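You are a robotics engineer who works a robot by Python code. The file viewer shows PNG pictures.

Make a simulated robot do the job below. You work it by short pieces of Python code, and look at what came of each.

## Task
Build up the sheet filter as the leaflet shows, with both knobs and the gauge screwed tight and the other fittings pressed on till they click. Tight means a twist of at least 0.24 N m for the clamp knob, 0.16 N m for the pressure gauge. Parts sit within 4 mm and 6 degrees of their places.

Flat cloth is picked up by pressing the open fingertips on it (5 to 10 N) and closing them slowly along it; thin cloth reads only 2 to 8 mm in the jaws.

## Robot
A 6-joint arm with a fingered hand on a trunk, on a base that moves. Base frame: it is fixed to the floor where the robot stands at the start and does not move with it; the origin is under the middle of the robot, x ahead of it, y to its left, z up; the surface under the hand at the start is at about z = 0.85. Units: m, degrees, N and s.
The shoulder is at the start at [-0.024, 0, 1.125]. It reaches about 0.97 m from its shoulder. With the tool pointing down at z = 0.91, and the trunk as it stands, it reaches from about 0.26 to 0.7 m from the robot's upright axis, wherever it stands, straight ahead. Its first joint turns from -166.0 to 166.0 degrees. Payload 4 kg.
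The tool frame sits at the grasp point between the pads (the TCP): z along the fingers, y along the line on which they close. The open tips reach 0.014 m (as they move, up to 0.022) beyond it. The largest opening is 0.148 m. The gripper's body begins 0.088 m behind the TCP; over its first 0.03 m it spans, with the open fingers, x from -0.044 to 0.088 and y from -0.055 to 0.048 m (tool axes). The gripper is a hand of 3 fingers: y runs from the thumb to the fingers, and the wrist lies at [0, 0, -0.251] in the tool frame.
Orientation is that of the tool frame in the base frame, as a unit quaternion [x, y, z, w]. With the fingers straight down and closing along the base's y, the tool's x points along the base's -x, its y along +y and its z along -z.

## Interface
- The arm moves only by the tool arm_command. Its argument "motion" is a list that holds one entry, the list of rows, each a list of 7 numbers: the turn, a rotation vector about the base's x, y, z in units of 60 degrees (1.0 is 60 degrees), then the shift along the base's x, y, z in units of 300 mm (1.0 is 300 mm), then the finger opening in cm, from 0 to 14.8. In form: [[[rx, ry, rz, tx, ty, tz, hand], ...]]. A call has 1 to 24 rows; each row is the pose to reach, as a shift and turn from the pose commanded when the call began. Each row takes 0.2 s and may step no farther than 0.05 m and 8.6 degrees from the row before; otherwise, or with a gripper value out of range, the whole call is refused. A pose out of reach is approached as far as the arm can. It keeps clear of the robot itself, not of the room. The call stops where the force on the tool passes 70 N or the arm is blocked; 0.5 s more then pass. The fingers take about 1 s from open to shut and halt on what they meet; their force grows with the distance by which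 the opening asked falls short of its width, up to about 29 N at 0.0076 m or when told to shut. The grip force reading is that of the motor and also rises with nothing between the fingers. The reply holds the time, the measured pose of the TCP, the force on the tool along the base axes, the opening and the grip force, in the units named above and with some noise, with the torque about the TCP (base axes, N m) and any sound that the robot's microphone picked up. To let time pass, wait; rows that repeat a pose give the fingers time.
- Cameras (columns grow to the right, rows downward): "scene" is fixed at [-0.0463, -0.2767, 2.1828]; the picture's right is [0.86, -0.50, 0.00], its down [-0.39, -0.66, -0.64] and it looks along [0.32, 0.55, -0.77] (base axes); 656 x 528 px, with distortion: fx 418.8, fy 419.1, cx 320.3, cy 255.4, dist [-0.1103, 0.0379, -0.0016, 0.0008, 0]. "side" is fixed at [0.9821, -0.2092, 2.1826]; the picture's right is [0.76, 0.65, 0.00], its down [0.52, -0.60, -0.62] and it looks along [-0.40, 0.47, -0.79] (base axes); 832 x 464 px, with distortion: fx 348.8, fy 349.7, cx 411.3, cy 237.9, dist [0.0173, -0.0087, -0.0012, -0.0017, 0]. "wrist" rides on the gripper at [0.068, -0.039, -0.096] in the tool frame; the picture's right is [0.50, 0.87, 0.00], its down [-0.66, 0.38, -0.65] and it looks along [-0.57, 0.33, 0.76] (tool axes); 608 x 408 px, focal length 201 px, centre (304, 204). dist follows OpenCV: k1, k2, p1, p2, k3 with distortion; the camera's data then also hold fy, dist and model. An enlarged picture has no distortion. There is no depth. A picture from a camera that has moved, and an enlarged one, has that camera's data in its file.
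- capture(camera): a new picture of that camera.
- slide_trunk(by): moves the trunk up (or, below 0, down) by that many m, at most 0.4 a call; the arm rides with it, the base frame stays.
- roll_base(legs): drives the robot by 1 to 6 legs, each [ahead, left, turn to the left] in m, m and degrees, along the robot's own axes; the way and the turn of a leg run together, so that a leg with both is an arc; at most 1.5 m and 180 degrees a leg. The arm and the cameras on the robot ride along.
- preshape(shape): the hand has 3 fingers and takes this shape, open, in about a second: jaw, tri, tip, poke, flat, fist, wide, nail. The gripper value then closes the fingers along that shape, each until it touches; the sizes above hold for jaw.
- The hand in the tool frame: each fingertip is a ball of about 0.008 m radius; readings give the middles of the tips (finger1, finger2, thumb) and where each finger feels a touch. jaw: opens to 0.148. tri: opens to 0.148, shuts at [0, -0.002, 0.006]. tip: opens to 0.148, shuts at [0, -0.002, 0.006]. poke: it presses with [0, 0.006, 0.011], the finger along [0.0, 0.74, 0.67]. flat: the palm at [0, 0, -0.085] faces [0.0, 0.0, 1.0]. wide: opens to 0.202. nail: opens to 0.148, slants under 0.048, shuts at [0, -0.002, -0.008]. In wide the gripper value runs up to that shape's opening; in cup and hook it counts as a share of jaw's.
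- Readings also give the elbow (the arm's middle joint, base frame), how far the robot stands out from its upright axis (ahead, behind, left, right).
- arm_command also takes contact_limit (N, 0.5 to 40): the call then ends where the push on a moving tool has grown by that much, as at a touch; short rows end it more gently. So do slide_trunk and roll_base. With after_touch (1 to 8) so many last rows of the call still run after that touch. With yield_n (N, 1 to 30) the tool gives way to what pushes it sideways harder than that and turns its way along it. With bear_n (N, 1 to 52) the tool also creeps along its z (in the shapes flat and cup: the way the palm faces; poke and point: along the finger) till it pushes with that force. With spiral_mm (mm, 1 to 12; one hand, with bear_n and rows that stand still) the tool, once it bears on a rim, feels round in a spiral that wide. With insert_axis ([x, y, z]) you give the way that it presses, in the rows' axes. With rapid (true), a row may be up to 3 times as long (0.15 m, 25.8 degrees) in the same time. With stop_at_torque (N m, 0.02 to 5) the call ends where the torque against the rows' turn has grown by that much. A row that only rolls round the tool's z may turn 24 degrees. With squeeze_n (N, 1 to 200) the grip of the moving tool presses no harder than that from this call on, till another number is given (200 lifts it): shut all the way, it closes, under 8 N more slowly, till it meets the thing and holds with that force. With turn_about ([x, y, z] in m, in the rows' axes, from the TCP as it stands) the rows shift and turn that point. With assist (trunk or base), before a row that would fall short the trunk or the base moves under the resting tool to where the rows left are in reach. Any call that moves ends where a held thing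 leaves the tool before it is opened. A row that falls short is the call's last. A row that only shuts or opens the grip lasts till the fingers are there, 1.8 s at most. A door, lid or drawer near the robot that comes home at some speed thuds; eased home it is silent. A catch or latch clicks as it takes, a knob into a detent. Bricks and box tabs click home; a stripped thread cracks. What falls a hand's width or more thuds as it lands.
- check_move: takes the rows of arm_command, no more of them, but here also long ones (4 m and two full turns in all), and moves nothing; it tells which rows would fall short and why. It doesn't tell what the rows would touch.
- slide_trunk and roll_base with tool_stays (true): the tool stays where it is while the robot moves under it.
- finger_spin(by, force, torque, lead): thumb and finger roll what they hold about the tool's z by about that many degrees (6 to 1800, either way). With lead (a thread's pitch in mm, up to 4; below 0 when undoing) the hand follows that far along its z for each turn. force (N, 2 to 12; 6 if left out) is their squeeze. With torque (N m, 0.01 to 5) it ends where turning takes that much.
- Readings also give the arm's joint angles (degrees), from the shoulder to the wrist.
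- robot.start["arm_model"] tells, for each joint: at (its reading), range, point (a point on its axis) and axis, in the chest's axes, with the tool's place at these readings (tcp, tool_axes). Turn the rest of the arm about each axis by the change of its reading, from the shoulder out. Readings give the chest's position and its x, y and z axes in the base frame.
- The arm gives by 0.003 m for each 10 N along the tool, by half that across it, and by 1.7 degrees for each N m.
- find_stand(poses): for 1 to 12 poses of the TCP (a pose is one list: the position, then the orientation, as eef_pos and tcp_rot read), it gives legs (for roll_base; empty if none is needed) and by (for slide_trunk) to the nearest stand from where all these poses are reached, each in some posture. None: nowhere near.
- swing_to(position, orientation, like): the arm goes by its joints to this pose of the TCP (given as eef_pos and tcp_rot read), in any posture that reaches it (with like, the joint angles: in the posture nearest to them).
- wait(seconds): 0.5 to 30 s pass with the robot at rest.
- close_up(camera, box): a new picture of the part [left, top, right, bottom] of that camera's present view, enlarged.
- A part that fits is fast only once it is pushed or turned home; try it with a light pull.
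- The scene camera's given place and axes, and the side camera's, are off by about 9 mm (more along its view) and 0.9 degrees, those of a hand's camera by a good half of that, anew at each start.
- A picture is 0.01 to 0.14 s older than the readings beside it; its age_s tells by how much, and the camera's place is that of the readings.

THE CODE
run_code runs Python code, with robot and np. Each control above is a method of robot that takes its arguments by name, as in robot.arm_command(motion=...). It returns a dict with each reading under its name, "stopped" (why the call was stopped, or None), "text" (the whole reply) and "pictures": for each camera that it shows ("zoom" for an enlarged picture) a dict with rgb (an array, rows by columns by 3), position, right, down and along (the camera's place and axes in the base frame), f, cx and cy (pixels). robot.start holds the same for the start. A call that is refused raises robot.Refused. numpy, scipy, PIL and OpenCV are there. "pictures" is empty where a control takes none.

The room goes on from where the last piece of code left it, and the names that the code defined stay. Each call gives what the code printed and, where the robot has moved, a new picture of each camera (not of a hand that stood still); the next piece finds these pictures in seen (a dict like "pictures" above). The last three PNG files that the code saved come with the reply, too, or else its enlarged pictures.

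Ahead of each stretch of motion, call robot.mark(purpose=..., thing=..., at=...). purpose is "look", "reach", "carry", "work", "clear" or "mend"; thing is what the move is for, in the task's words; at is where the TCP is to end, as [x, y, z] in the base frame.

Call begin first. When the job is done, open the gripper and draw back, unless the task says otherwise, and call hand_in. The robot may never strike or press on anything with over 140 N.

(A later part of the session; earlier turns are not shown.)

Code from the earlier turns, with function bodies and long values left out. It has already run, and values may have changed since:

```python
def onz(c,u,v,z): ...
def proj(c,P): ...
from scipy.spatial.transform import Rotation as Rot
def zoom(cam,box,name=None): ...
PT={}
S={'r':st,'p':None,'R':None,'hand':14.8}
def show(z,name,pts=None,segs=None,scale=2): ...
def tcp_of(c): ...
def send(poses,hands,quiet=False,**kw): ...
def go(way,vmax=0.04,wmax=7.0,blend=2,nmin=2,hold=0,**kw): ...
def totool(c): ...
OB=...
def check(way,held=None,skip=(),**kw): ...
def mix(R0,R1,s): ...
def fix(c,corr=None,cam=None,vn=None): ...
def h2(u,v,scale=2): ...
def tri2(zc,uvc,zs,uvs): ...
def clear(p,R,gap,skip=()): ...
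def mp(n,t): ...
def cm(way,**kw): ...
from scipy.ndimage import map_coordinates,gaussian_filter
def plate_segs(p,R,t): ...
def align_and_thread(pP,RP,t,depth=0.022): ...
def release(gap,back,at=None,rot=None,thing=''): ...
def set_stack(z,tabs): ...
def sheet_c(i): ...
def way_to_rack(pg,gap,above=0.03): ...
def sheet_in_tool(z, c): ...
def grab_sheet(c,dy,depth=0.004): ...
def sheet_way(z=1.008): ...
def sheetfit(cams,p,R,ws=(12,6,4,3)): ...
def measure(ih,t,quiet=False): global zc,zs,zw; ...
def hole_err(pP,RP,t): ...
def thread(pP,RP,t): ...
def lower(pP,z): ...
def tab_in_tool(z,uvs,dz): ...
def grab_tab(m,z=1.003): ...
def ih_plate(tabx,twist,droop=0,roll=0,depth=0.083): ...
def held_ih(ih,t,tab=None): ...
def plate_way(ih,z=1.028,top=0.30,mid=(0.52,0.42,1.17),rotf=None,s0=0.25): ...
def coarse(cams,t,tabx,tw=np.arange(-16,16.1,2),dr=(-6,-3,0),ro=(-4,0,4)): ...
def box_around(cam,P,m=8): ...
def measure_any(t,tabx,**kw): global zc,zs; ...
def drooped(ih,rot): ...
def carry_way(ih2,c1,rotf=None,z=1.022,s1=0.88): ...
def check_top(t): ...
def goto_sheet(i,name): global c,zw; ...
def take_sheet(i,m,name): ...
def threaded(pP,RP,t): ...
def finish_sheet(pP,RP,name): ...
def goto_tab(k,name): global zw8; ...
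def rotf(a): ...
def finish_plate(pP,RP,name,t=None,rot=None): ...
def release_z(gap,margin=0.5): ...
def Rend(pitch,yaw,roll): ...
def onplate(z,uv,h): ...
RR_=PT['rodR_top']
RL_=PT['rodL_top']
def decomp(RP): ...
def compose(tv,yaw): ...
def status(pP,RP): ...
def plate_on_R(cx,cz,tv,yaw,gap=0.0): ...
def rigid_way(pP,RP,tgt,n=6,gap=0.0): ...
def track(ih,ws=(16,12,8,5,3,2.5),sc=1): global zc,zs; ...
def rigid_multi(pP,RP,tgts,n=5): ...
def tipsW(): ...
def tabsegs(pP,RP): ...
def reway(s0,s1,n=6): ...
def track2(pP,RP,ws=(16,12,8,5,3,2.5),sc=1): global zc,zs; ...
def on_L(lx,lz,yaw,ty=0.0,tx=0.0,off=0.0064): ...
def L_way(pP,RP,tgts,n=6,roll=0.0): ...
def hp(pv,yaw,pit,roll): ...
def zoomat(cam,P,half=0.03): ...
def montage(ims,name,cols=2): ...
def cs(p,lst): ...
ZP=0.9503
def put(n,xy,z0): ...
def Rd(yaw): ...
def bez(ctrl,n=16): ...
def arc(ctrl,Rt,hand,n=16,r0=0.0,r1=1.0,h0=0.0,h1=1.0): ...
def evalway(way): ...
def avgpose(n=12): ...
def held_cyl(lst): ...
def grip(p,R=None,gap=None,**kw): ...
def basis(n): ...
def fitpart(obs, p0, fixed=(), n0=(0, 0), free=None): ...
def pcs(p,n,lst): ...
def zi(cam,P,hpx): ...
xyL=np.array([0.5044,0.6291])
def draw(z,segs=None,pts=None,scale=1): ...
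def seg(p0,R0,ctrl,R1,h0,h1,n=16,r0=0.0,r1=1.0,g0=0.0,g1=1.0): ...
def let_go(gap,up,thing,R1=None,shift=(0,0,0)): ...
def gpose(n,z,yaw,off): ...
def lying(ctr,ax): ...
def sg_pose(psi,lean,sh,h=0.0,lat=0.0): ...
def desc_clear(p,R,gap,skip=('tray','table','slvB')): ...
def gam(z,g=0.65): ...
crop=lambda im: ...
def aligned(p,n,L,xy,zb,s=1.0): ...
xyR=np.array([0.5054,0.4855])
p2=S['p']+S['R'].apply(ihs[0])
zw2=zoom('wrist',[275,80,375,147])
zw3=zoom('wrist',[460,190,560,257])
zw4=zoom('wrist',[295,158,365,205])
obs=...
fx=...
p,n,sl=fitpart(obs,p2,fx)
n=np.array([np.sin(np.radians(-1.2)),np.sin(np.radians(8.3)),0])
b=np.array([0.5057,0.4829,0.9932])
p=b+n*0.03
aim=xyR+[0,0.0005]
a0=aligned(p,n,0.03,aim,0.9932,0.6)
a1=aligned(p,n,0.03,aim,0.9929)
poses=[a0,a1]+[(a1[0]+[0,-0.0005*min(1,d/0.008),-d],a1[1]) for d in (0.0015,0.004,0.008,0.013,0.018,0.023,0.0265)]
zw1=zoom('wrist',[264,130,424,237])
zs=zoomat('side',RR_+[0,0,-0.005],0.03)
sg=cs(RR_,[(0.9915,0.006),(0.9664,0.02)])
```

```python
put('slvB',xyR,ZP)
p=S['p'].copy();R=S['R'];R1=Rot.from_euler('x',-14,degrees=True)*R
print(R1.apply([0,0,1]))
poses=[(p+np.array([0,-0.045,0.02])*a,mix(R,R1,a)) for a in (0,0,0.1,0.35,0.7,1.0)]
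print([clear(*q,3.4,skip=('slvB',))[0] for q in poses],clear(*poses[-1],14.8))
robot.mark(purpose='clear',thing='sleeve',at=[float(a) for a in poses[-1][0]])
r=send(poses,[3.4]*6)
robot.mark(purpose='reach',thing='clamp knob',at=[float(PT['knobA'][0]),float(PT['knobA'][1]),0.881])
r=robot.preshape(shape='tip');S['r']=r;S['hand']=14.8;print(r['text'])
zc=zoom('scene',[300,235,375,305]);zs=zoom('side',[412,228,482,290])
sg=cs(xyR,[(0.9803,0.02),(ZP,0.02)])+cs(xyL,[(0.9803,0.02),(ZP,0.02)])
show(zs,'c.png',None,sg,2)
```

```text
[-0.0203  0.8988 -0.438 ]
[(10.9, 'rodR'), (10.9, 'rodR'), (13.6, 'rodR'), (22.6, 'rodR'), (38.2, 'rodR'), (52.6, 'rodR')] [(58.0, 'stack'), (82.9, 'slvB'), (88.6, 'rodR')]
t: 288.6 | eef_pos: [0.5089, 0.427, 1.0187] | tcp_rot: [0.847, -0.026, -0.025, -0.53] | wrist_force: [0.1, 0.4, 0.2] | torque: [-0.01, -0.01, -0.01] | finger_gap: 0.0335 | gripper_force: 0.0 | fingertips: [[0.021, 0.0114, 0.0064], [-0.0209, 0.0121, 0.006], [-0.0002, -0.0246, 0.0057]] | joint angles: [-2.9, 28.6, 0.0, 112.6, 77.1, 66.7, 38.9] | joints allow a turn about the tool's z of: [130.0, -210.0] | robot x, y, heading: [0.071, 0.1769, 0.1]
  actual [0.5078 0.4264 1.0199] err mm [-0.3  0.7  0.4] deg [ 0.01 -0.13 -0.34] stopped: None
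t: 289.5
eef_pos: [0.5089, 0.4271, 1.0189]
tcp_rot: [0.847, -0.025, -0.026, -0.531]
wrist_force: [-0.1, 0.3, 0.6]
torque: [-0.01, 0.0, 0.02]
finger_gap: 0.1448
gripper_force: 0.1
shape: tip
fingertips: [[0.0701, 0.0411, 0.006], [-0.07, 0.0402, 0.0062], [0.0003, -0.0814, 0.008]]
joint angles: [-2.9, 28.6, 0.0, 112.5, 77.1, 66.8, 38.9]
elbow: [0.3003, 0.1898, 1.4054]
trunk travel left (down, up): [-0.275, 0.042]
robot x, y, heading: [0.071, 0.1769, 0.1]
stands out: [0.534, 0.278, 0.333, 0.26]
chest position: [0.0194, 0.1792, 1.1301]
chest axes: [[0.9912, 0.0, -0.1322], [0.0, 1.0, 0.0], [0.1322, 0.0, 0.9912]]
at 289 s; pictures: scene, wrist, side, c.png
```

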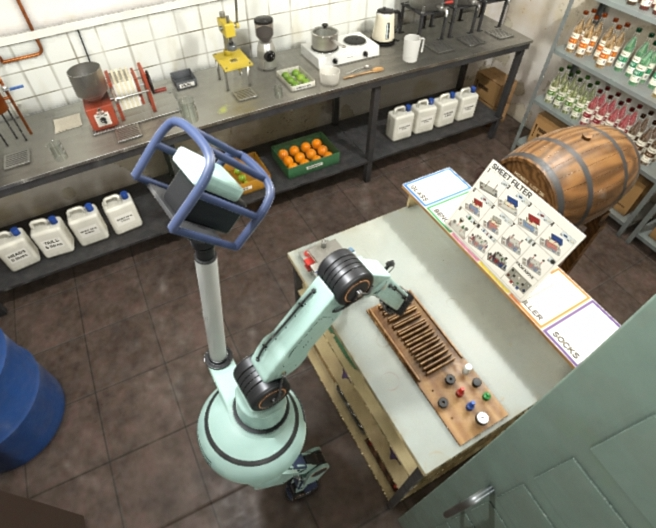

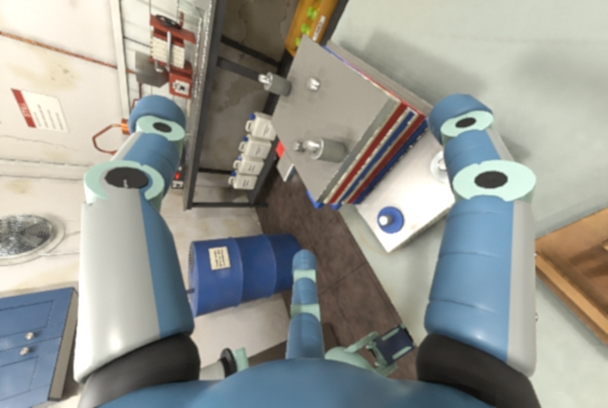

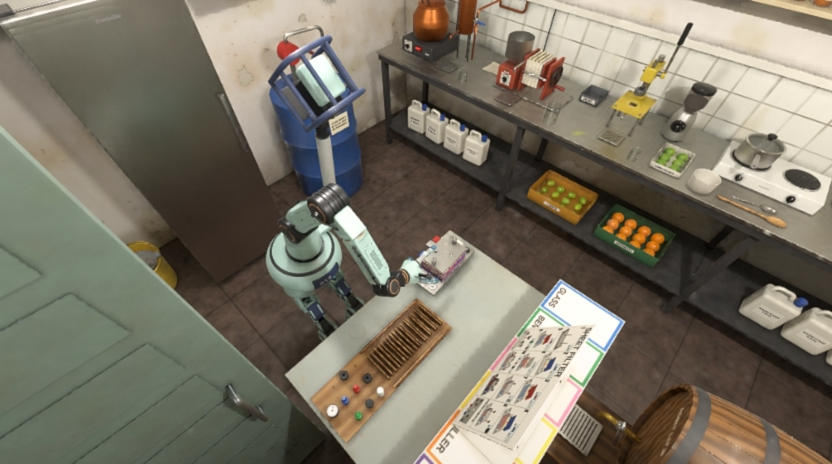

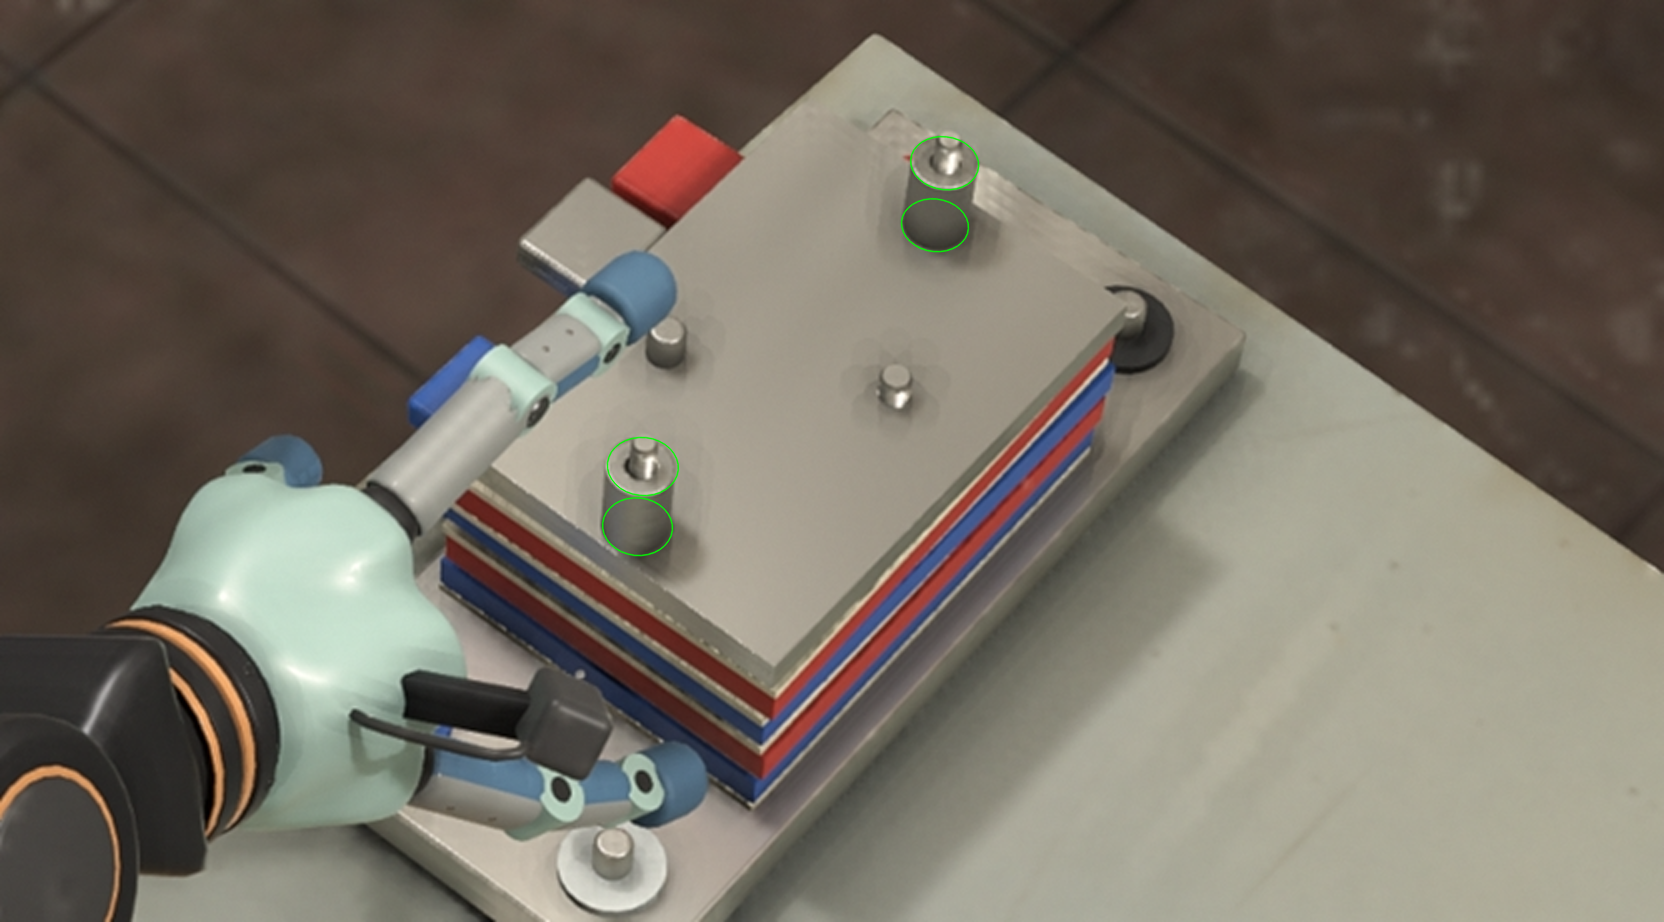

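```python
del OB['pegB']
zc4=zoomat('scene',[0.57,-0.045,0.88],0.06);zs4=zoomat('side',[0.57,-0.045,0.88],0.06)
def octa(c,R,a0,z): return np.array([[c[0]+R*np.cos(t),c[1]+R*np.sin(t),z] for t in np.radians(a0+45*np.arange(9))])
def octfit(zz,c,z=0.8808):
    best=[]
    for a0 in np.arange(0,45,0.5):
        for R in (0.0160,0.0163,0.0166,0.0169):
            sc=0
            for z_ in zz:
                cf=fix(z_);g=gaussian_filter(z_['rgb'].astype(float).mean(2),0.7)
                V=octa(c,R,a0,z);P=np.concatenate([V[:-1]+(V[1:]-V[:-1])*s for s in (0.1,0.3,0.5,0.7,0.9)]);C=np.array([c[0],c[1],z])
                ui=proj(cf,C+(P-C)*0.96);uo=proj(cf,C+(P-C)*1.04)
                from scipy.ndimage import map_coordinates as mc
                sc+=np.minimum(np.abs(mc(g,ui[:,::-1].T,order=1)-mc(g,uo[:,::-1].T,order=1)),25).sum()
            best.append((sc,a0,R))
    return max(best)[1:]
OA={k:octfit([zc4,zs4],PT[k]) for k in ('knobA','knobB')};print(OA)
sg=[octa(PT[k],OA[k][1],OA[k][0],z) for k in OA for z in (0.8808,0.867)]
show(zc4,'b.png',None,sg,2)
```

```text
{'knobA': (np.float64(41.5), 0.0166), 'knobB': (np.float64(42.0), 0.016)}
at 289 s; pictures: b.png
```

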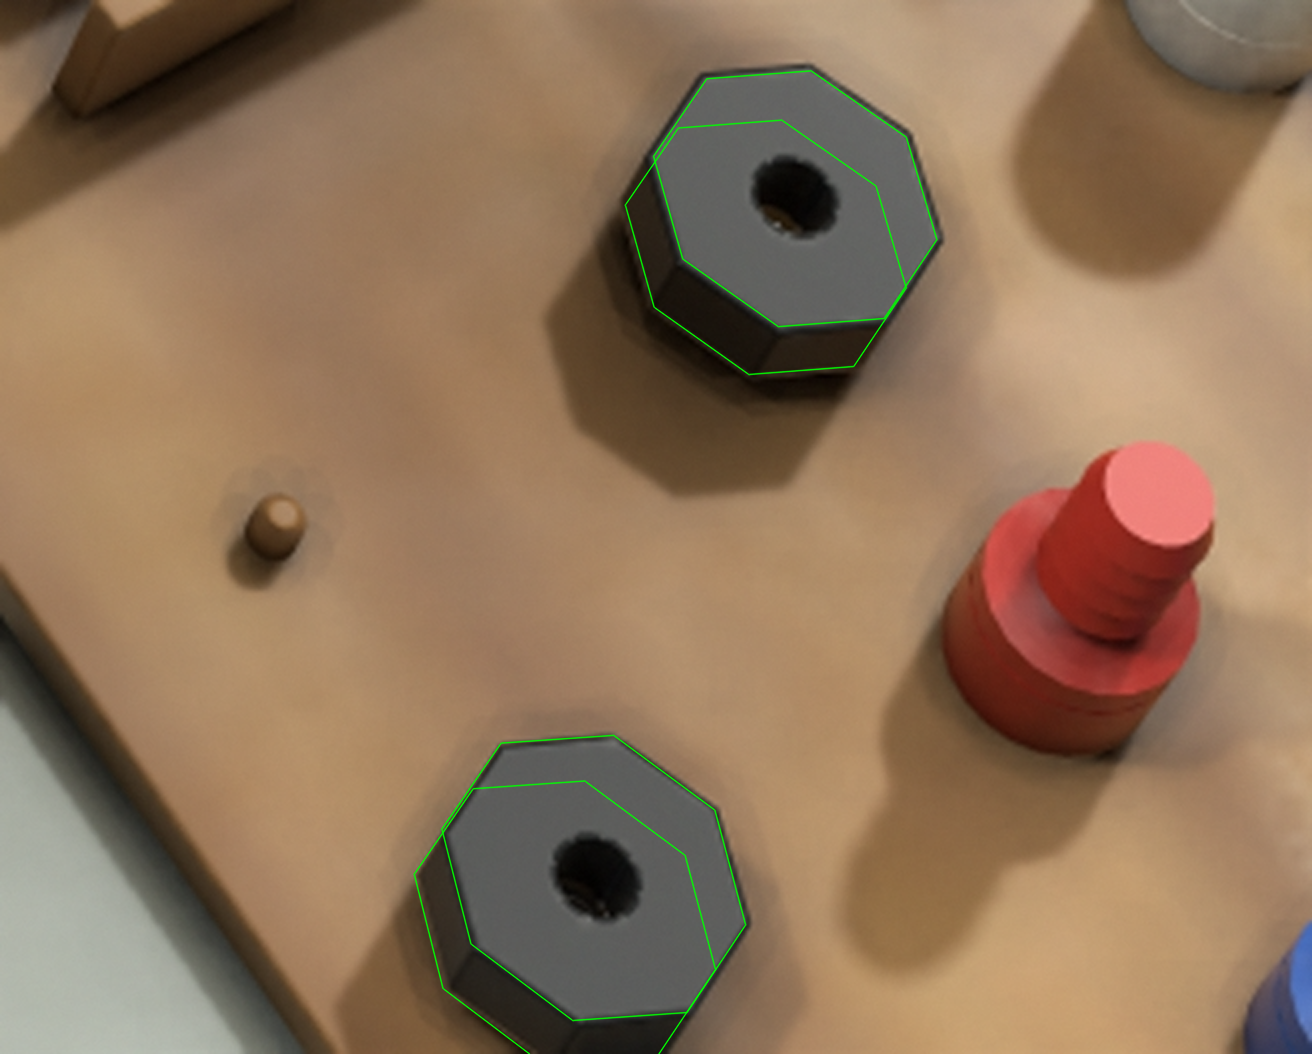

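```python
pg,Rg=gpose('knobA',0.880,-70.8,0);print(clear(pg,Rg,4.4,skip=('knobA',)),clear(pg,Rg,4.4)[0])
ph=pg+[0,0,0.035]
way=seg(S['p'],S['R'],[S['p']+[0.01,-0.15,0.01],ph+[0,0.03,0.09],ph],Rg,14.8,4.4,r1=0.93,g1=0.6)
check(way,vmax=0.045,wmax=7.8)
if cm(way,vmax=0.045,wmax=7.8):
    robot.mark(purpose='reach',thing='clamp knob',at=[float(a) for a in pg])
    r=go(way,vmax=0.045,wmax=7.8,hold=1)
    zw=zoom('wrist',[234,105,374,199])
    sg=[octa(PT['knobA'],0.0163,41.7,z) for z in (0.8808,0.867)]+cs(PT['knobA'],[(0.8808,0.0085)])
    show(zw,'a.png',None,sg,2)
```

```text
[(5.0, 'tray'), (12.0, 'table'), (17.2, 'blue')] (5.0, 'knobA')
rows 18 ikerr 0.0 qend [ 28.  34.   0.  94.   5.  45. -50.] max dq [3. 1. 0. 4. 8. 7. 7.] min|q6| 45.0
   [(('hand', 'knobA'), np.float64(22.9), 17), (('hand', 'red'), np.float64(32.0), 17), (('hand', 'blue'), np.float64(32.4), 17), (('hand', 'tray'), np.float64(40.0), 17), (('hand', 'table'), np.float64(47.0), 17), (('hand', 'knobB'), np.float64(50.9), 17)]
every row is in reach
t: 293.5 | eef_pos: [0.538, -0.069, 0.9145] | tcp_rot: [0.58, 0.815, 0.003, -0.002] | wrist_force: [0.2, -0.6, -0.3] | torque: [0.0, -0.01, 0.0] | finger_gap: 0.0422 | gripper_force: 0.0 | fingertips: [[0.0253, 0.0149, 0.0056], [-0.0259, 0.015, 0.0067], [0.0, -0.0302, 0.0056]] | joint angles: [27.5, 34.5, 0.0, 93.5, 5.3, 45.6, -50.1] | joints allow a turn about the tool's z of: [220.0, -120.0] | robot x, y, heading: [0.071, 0.1769, 0.1]
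  actual [ 0.5373 -0.0697  0.914 ] err mm [ 1.1  0.3 -1. ] deg [ 0.42  0.06 -0.06] stopped: None
at 293 s; pictures: scene, wrist, side, a.png
```

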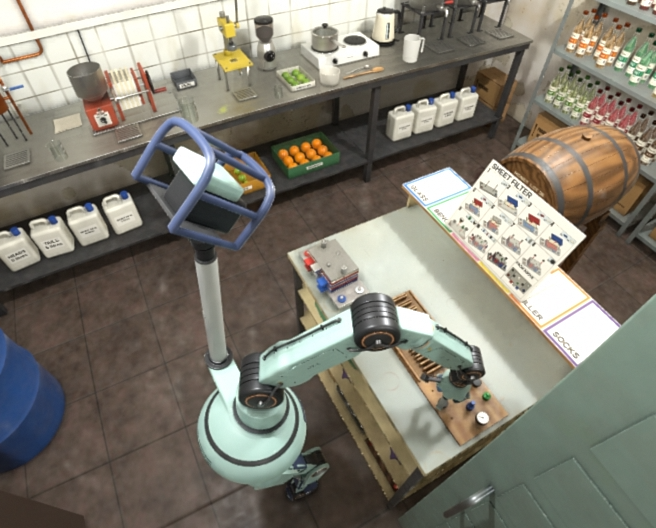

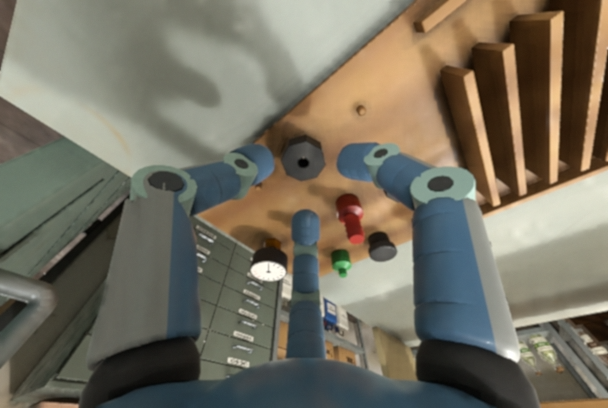

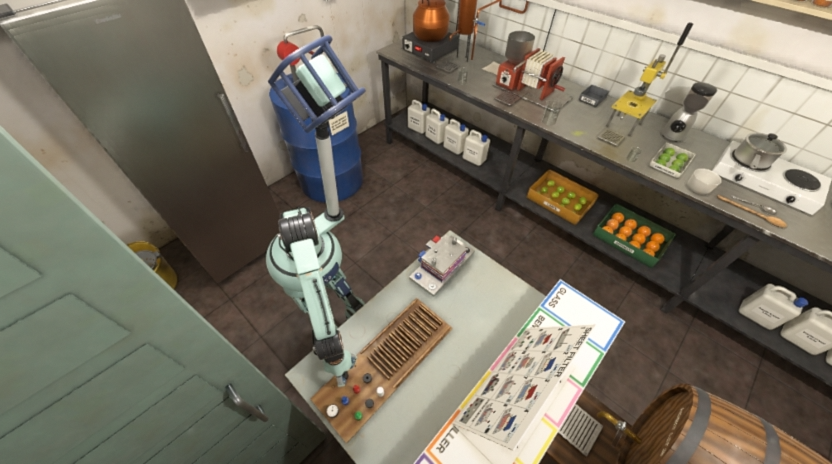

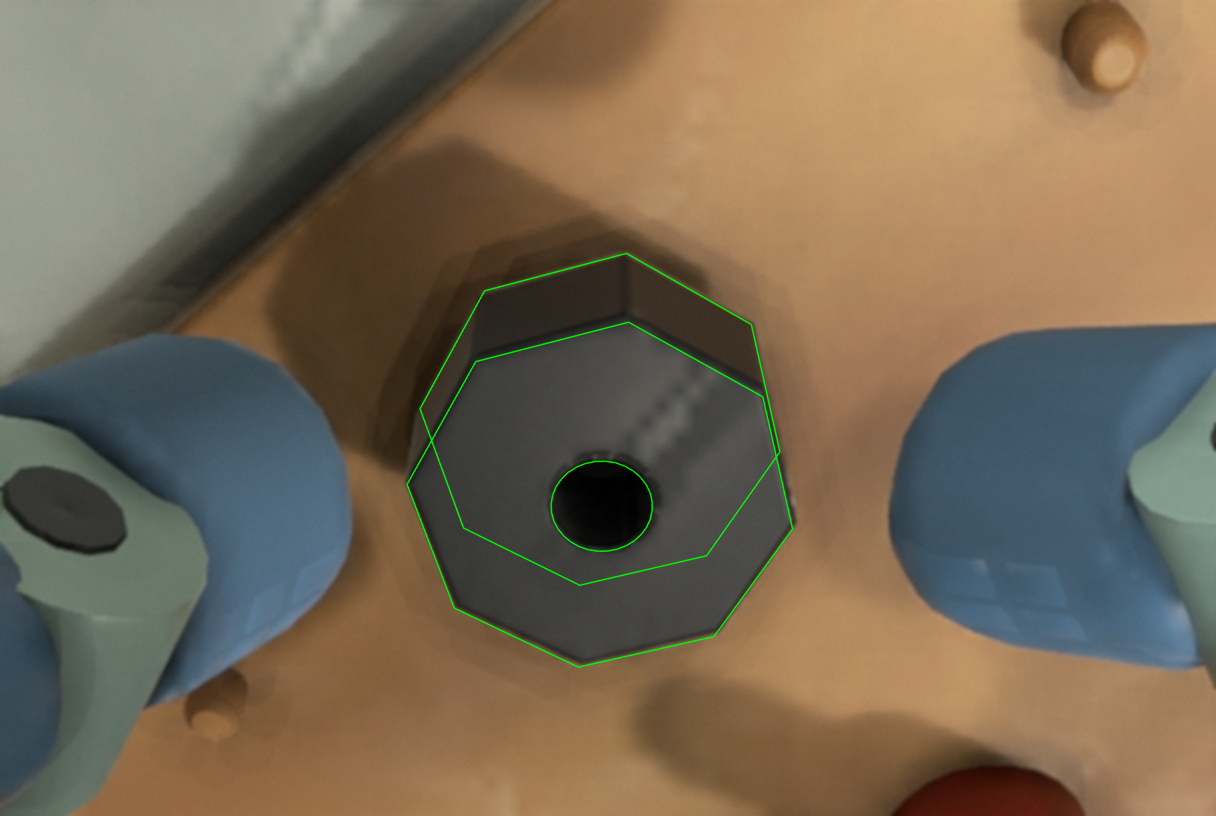

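```python
def rel(zw,uv,ztop):
    # where a feature at height ztop lies relative to the tool axis (base axes), from the hand camera alone
    p,R=tcp_of(zw);P=onz(fix(zw),*h2(*uv),ztop);return P-p
print(rel(zw,(603,503),0.8808)*1e3)
ct=totool(zw);print('axis px',(proj(ct,[[0,0,0.006],[0,0,0.034]])+.5)*2-.5)
d=rel(zw,(603,503),0.8808);pg2=S['p']+[d[0],d[1],d[2]-0.0008]
robot.mark(purpose='reach',thing='clamp knob',at=[float(a) for a in pg2])
r=grip(pg2,gap=4.4,squeeze_n=10)
zw=zoom('wrist',[234,130,374,224]);show(zw,'a.png',None,None,2)
```

```text
[ -1.2422   0.0401 -33.1657]
axis px [[614.8203 701.4439]
 [614.1937 506.276 ]]
t: 295.7 | eef_pos: [0.5349, -0.0685, 0.8812] | tcp_rot: [0.581, 0.814, 0.002, -0.002] | wrist_force: [1.5, -0.1, -0.5] | mean force: [0.35, -0.19, -0.05] | torque: [-0.01, -0.01, -0.03] | finger_gap: 0.0257 | gripper_force: 7.6 | fingertips: [[0.0191, 0.0107, 0.0064], [-0.0212, 0.0115, 0.0056], [-0.0002, -0.0201, 0.0058]] | touch: [[0.014, 0.0077, 0.006], [-0.0179, 0.0077, 0.0061], [-0.0002, -0.0153, 0.006]] | joint angles: [27.4, 37.5, 0.0, 94.5, 5.7, 41.5, -50.4] | joints allow a turn about the tool's z of: [220.0, -120.0] | robot x, y, heading: [0.071, 0.1769, 0.1]
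  actual [ 0.534  -0.0684  0.8808] err mm [-0.9  1.6 -0.2] deg [ 0.31  0.1  -0.25] stopped: None
at 296 s; pictures: scene, wrist, side, a.png
```

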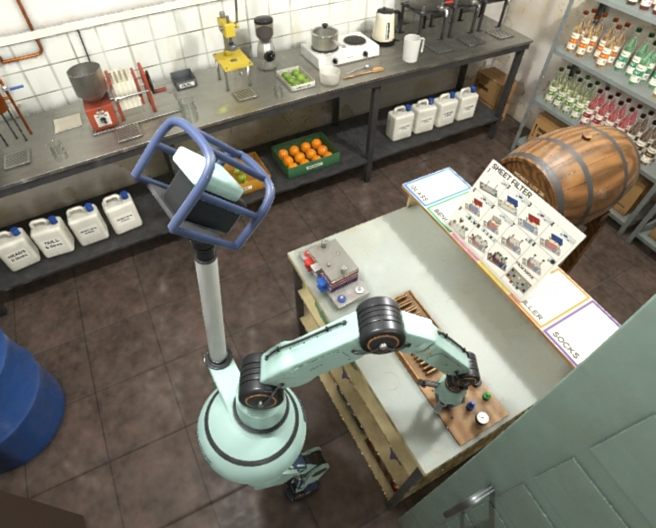

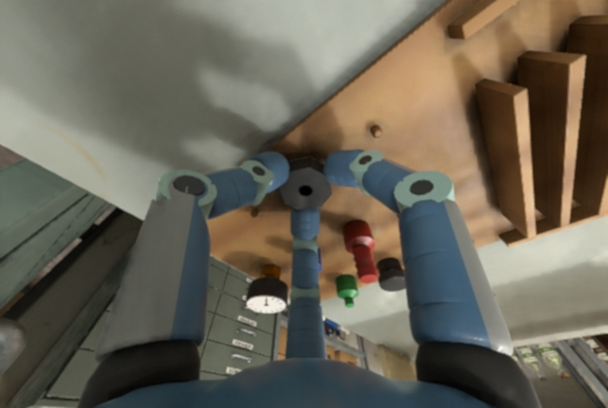

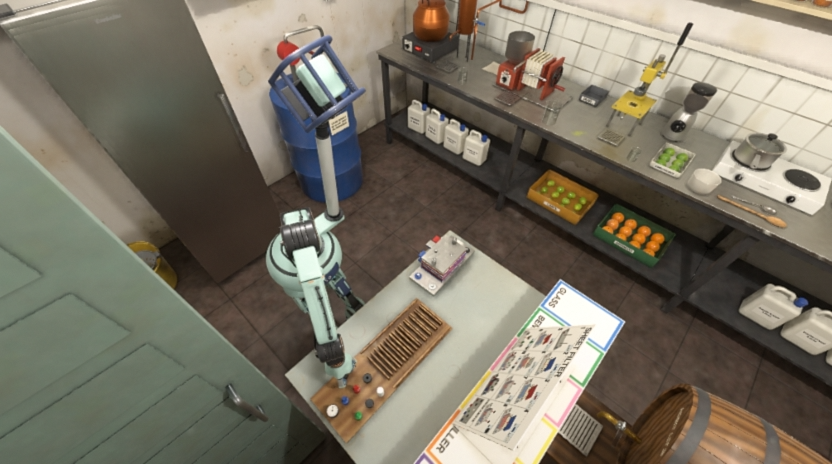

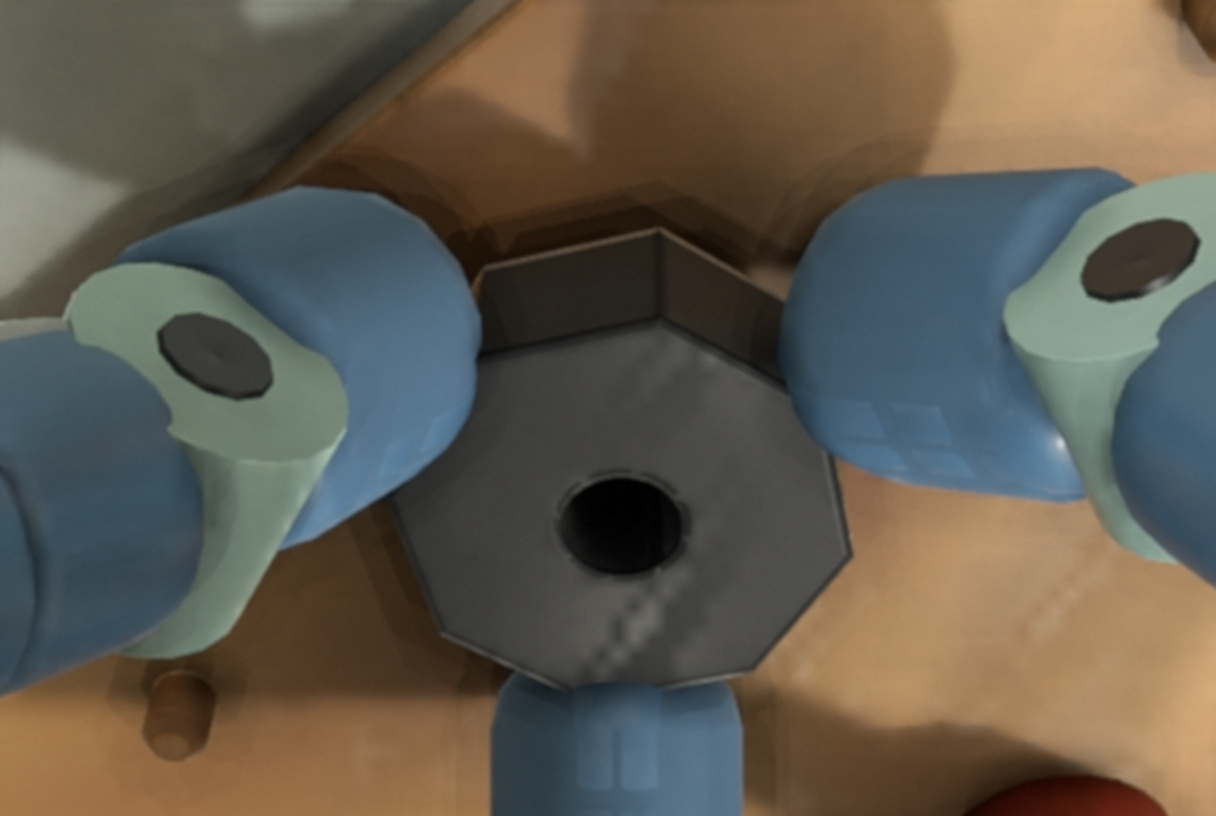

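```python
d0=S['R'].inv().apply(rel(zw,(622,524),0.8808));print(d0*1e3)
del OB['knobA']
pg=S['p'].copy();Rt=Rd(0);ph=np.array([*xyL,0.9915+0.020+0.005])-Rt.apply([d0[0],d0[1],0])
way=[(pg+[0,0,0.02],S['R'],0)]+seg(pg+[0,0,0.02],S['R'],[pg+[0,0.0,0.14],[0.52,0.30,1.07],ph+[0,-0.03,0.04],ph],Rt,0,0)
HK=held_cyl([(0.0163,0,0.02)])
check(way,held=HK,vmax=0.045)
robot.mark(purpose='carry',thing='clamp knob',at=[float(a) for a in ph-[0,0,0.006]])
r=go(way,vmax=0.045,hold=1)
zw=zoom('wrist',[244,130,364,211]);zc=zoomat('scene',RL_+[0,0,0.01],0.03);zs=zoomat('side',RL_+[0,0,0.01],0.03)
show(gam(zw,0.8),'a.png',None,None,2);show(zc,'b.png',None,None,2);show(zs,'c.png',None,None,2)
```

```text
[ 1.0641 -0.052   0.0182]
rows 19 ikerr 0.0 qend [-46.  42.   0.  62.  -6.  70. -42.] max dq [6. 5. 0. 7. 1. 3. 4.] min|q6| 43.0
   [(('held', 'rodL'), np.float64(4.5), 18), (('held', 'tray'), np.float64(7.3), 0), (('hand', 'rodL'), np.float64(10.8), 18), (('hand', 'tray'), np.float64(13.3), 0), (('held', 'table'), np.float64(14.3), 0), (('held', 'slvA'), np.float64(15.8), 18)]
t: 300.0 | eef_pos: [0.5061, 0.63, 1.0173] | tcp_rot: [0.0, 1.0, 0.001, 0.0] | wrist_force: [0.0, -0.3, 0.3] | torque: [-0.01, -0.02, -0.03] | finger_gap: 0.0264 | gripper_force: 10.4 | fingertips: [[0.0179, 0.0102, 0.0065], [-0.0203, 0.0123, 0.0062], [-0.0005, -0.0199, 0.0046]] | touch: [[0.0142, 0.0079, 0.0055], [-0.0169, 0.0097, 0.0062], [0.0, -0.0143, 0.0041]] | joint angles: [-46.2, 42.6, 0.0, 61.8, -5.7, 70.4, -42.3] | joints allow a turn about the tool's z of: [210.0, -130.0] | robot x, y, heading: [0.071, 0.1769, 0.1]
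  actual [0.5044 0.631  1.0168] err mm [-1.   1.9  0.3] deg [0.05 0.06 0.11] stopped: None
at 300 s; pictures: scene, wrist, side, a.png, b.png, c.png
```

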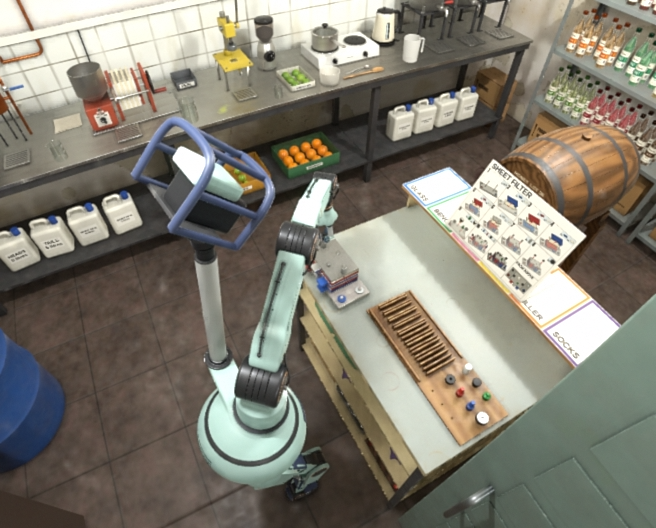

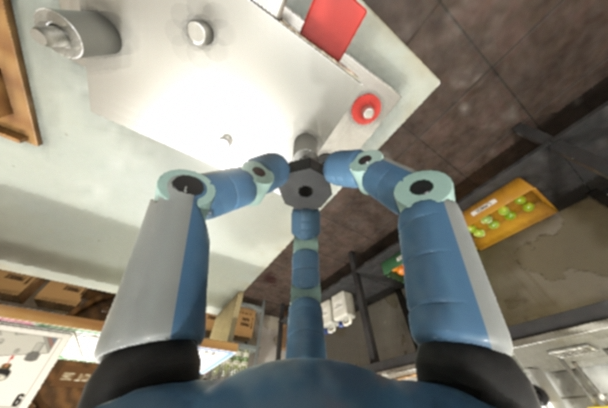

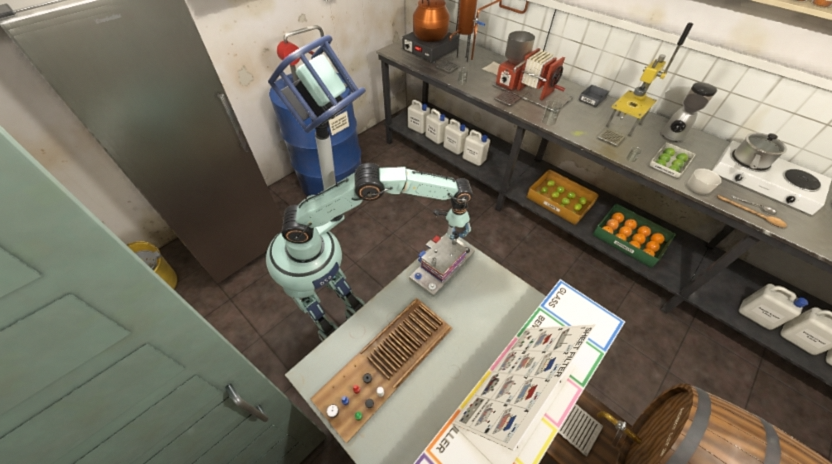

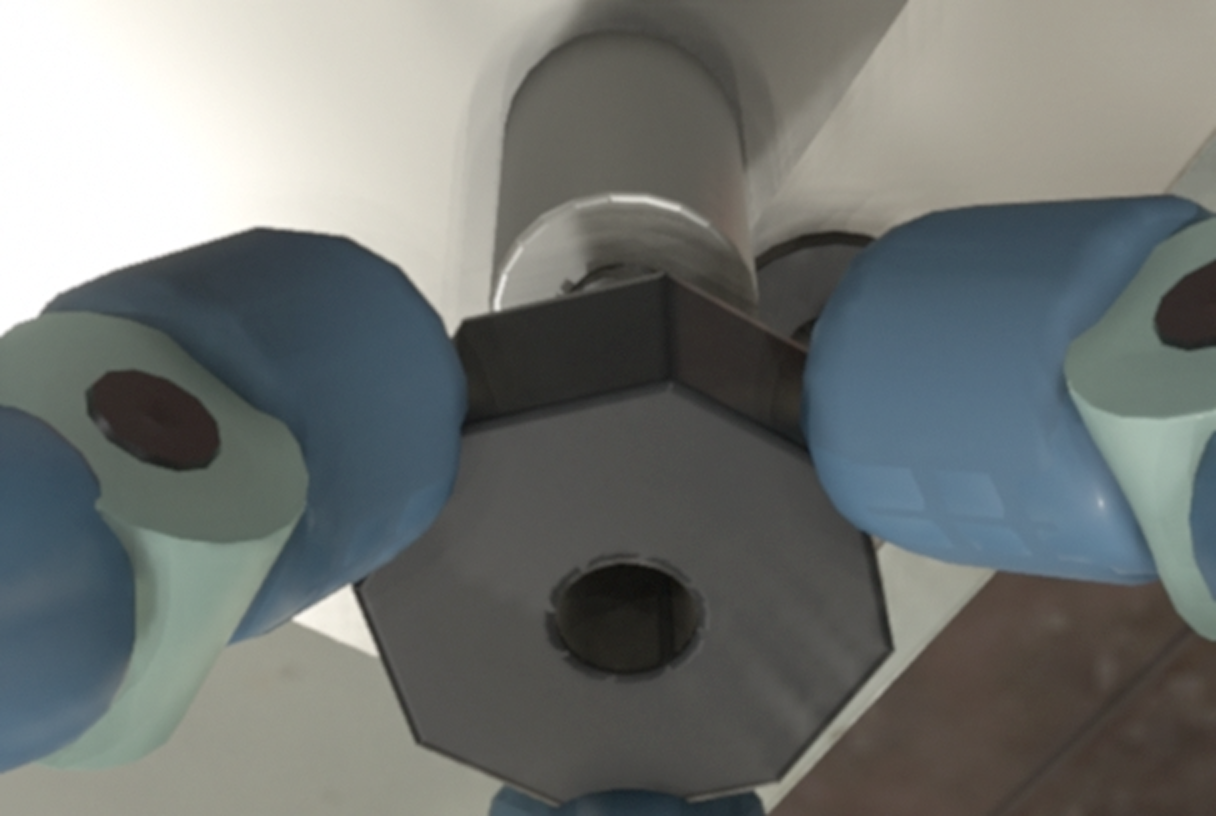

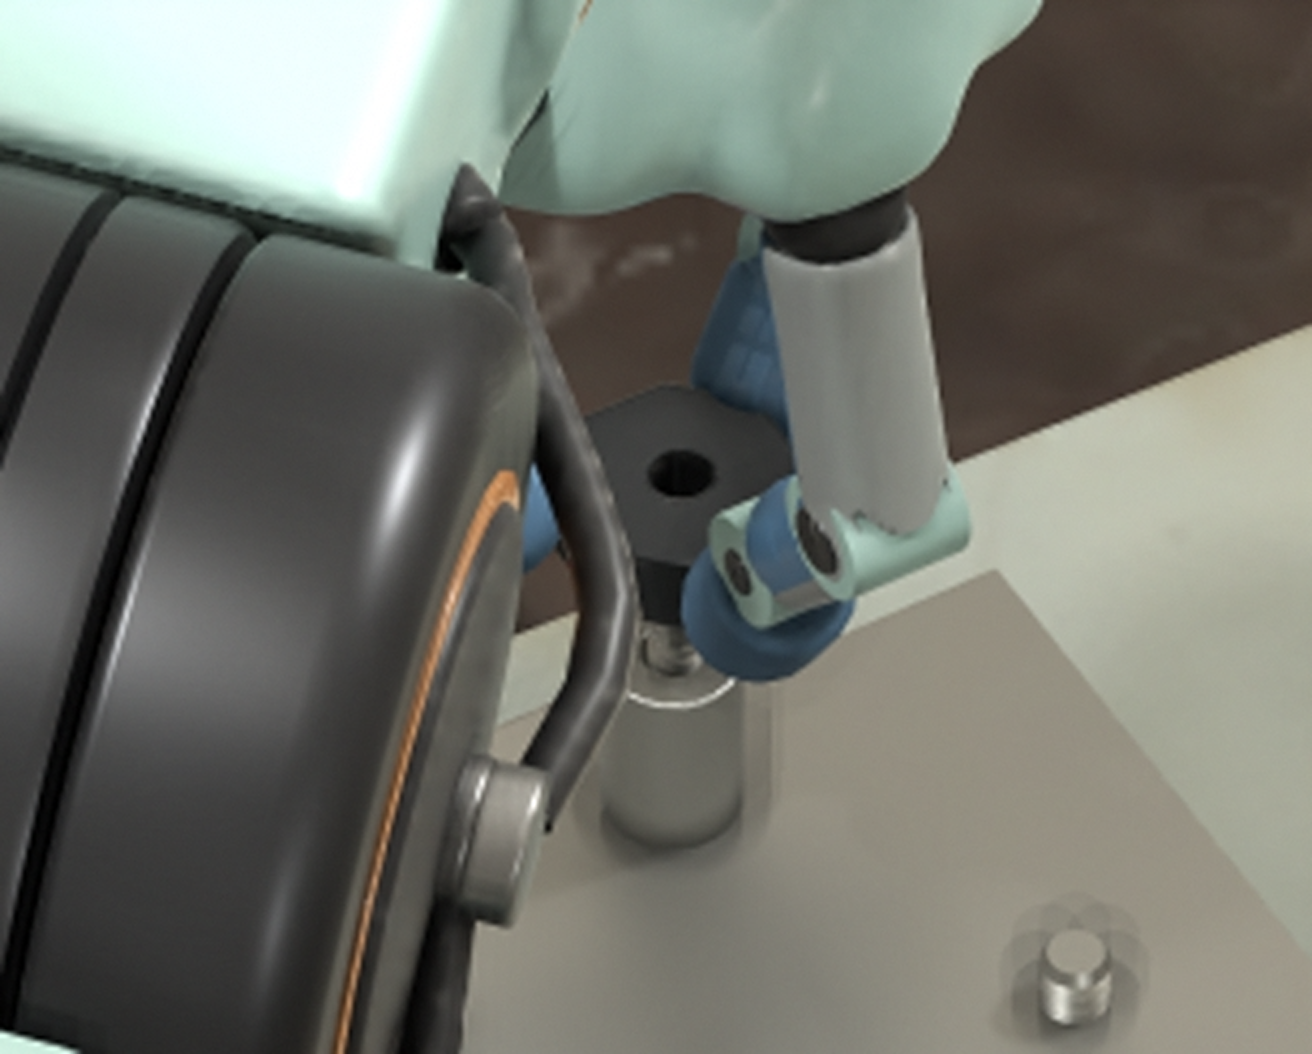

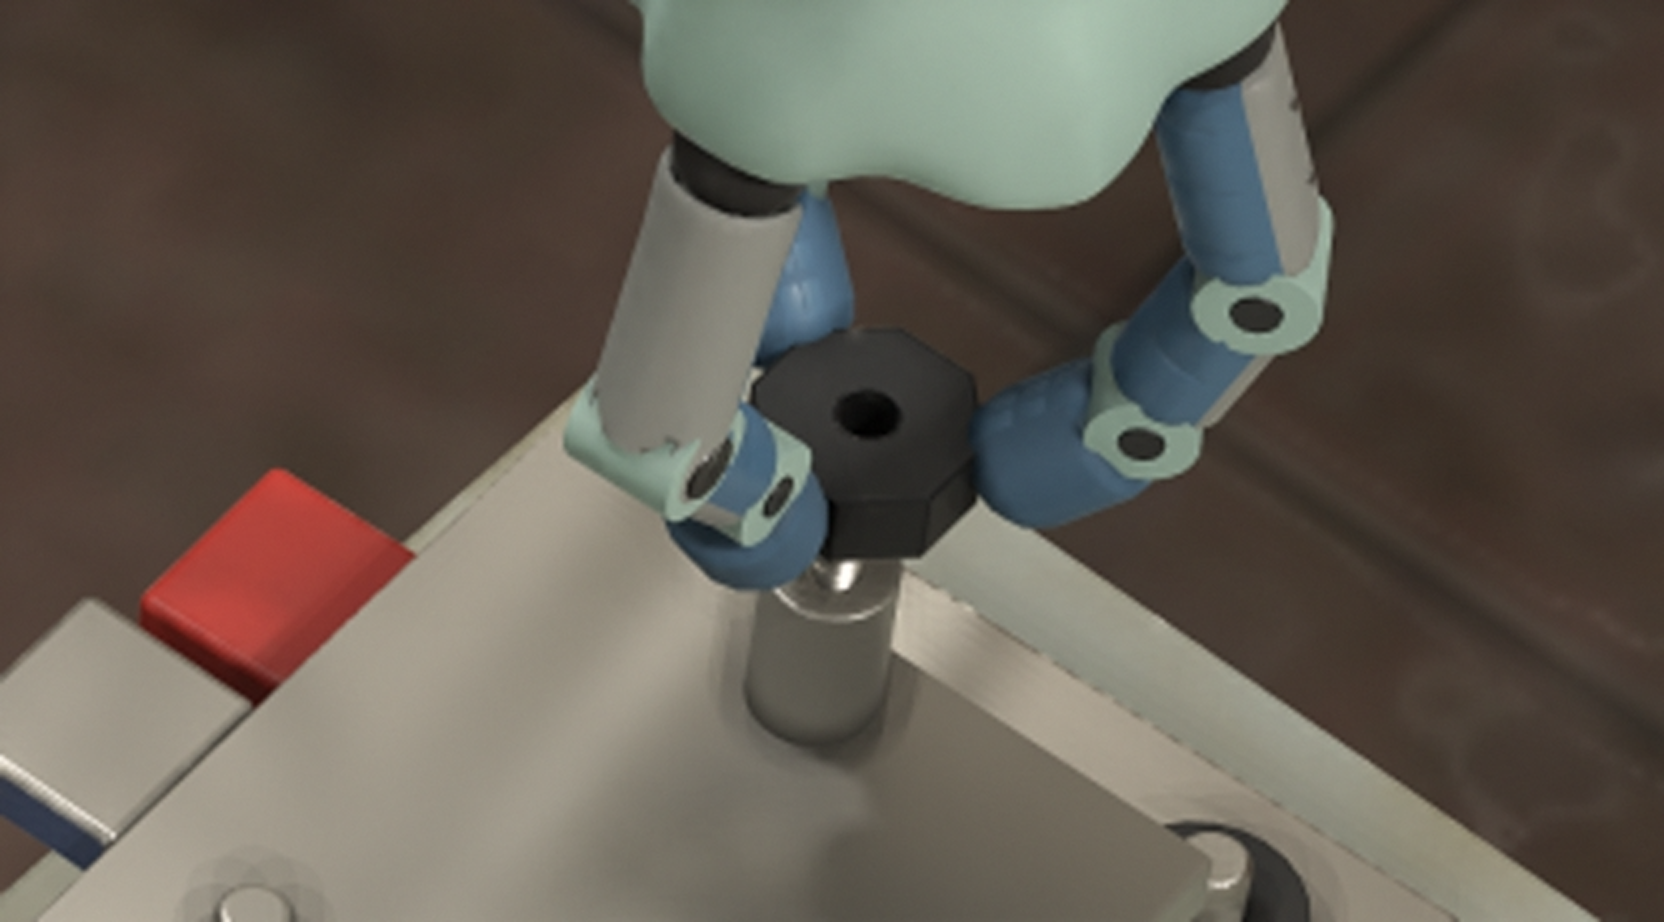

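```python
obs=[(zw,'pt',0.0003,0,[(627,617)]),(zc,'pt',0.0003,0,[(682,473)]),(zs,'pt',0.0003,0,[(868,414)]),
     (zw,'circ',0.0003,0.0162,[(670,382),(890,650),(778,779),(418,741),(355,585)]),(zw,'circ',0.0138,0.0162,[(664,272),(464,320)]),
     (zs,'circ',0.0003,0.0162,[(901,329),(975,377),(932,497)])]
fx=[(zw,'circ',[*xyL,0.9803],0.01,[(620,195),(493,295),(757,290)])]
p,n,sl=fitpart(obs,S['p'].copy(),fx);print('bottom',p-n*0.02,xyL,tri2(zc,(682,473),zs,(868,414)))
print('in tool (camera)',S['R'].inv().apply(p-tcp_of(zw)[0]-sl)*1e3)
```

```text
top [0.5057 0.6298 1.0147] lean deg (toward x,y) [-0.8 -1.7] slack [ 1.1 -2.  -1.2] sd [0.15 0.22 0.28] [0.9 1. ]
  res [0.8, 0.4, 0.5, 1.2, 1.0, 2.1, 2.6]
bottom [0.506  0.6304 0.9947] [0.5044 0.6291] (array([0.5058, 0.6299, 1.0145]), [np.float64(5.2235583841986845e-05), np.float64(5.223558384206627e-05)])
in tool (camera) [-0.2445  0.776   0.8171]
at 300 s; pictures: none, as the robot has not moved
```

```python
n=np.array([n[0]*0.6,n[1]*0.6,1]);n/=np.linalg.norm(n)
a1=aligned(p,n,0.02,xyL,0.9935)
poses=[a1]+[(a1[0]-[0,0,d],a1[1]) for d in (0.001,0.0025,0.004,0.0055,0.007,0.0085)]
robot.mark(purpose='carry',thing='clamp knob',at=[float(a) for a in a1[0]-[0,0,0.004]])
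z0=S['p'][2];top0=p[2]
r=send(poses,[0]*len(poses),contact_limit=3)
zw=zoom('wrist',[244,130,364,211]);zc=zoomat('scene',RL_+[0,0,0.01],0.03);zs=zoomat('side',RL_+[0,0,0.01],0.03)
sg=cs(xyL,[(1.0115,0.0085),(1.0085,0.0085)])
show(gam(zw,0.8),'a.png',None,None,1);show(zc,'b.png',None,None,2);show(zs,'c.png',None,None,2)
```

```text
t: 301.9 | eef_pos: [0.5047, 0.6295, 1.0071] | tcp_rot: [-0.001, 1.0, -0.006, -0.005] | wrist_force: [-0.1, 0.0, -0.5] | torque: [0.02, -0.04, -0.03] | finger_gap: 0.0264 | gripper_force: 10.1 | fingertips: [[0.0182, 0.0103, 0.0055], [-0.0215, 0.0124, 0.0058], [-0.0002, -0.0204, 0.0061]] | touch: [[0.0125, 0.0077, 0.006], [-0.0171, 0.009, 0.0055], [-0.0004, -0.0136, 0.0048]] | joint angles: [-46.2, 43.6, 0.0, 61.6, -5.9, 70.5, -42.1] | joints allow a turn about the tool's z of: [210.0, -130.0] | robot x, y, heading: [0.071, 0.1769, 0.1]
  actual [0.5039 0.6288 1.0063] err mm [-0.3  0.3 -0.5] deg [ 0.39 -0.07  0.06] stopped: None
at 302 s; pictures: scene, wrist, side, a.png, b.png, c.png
```

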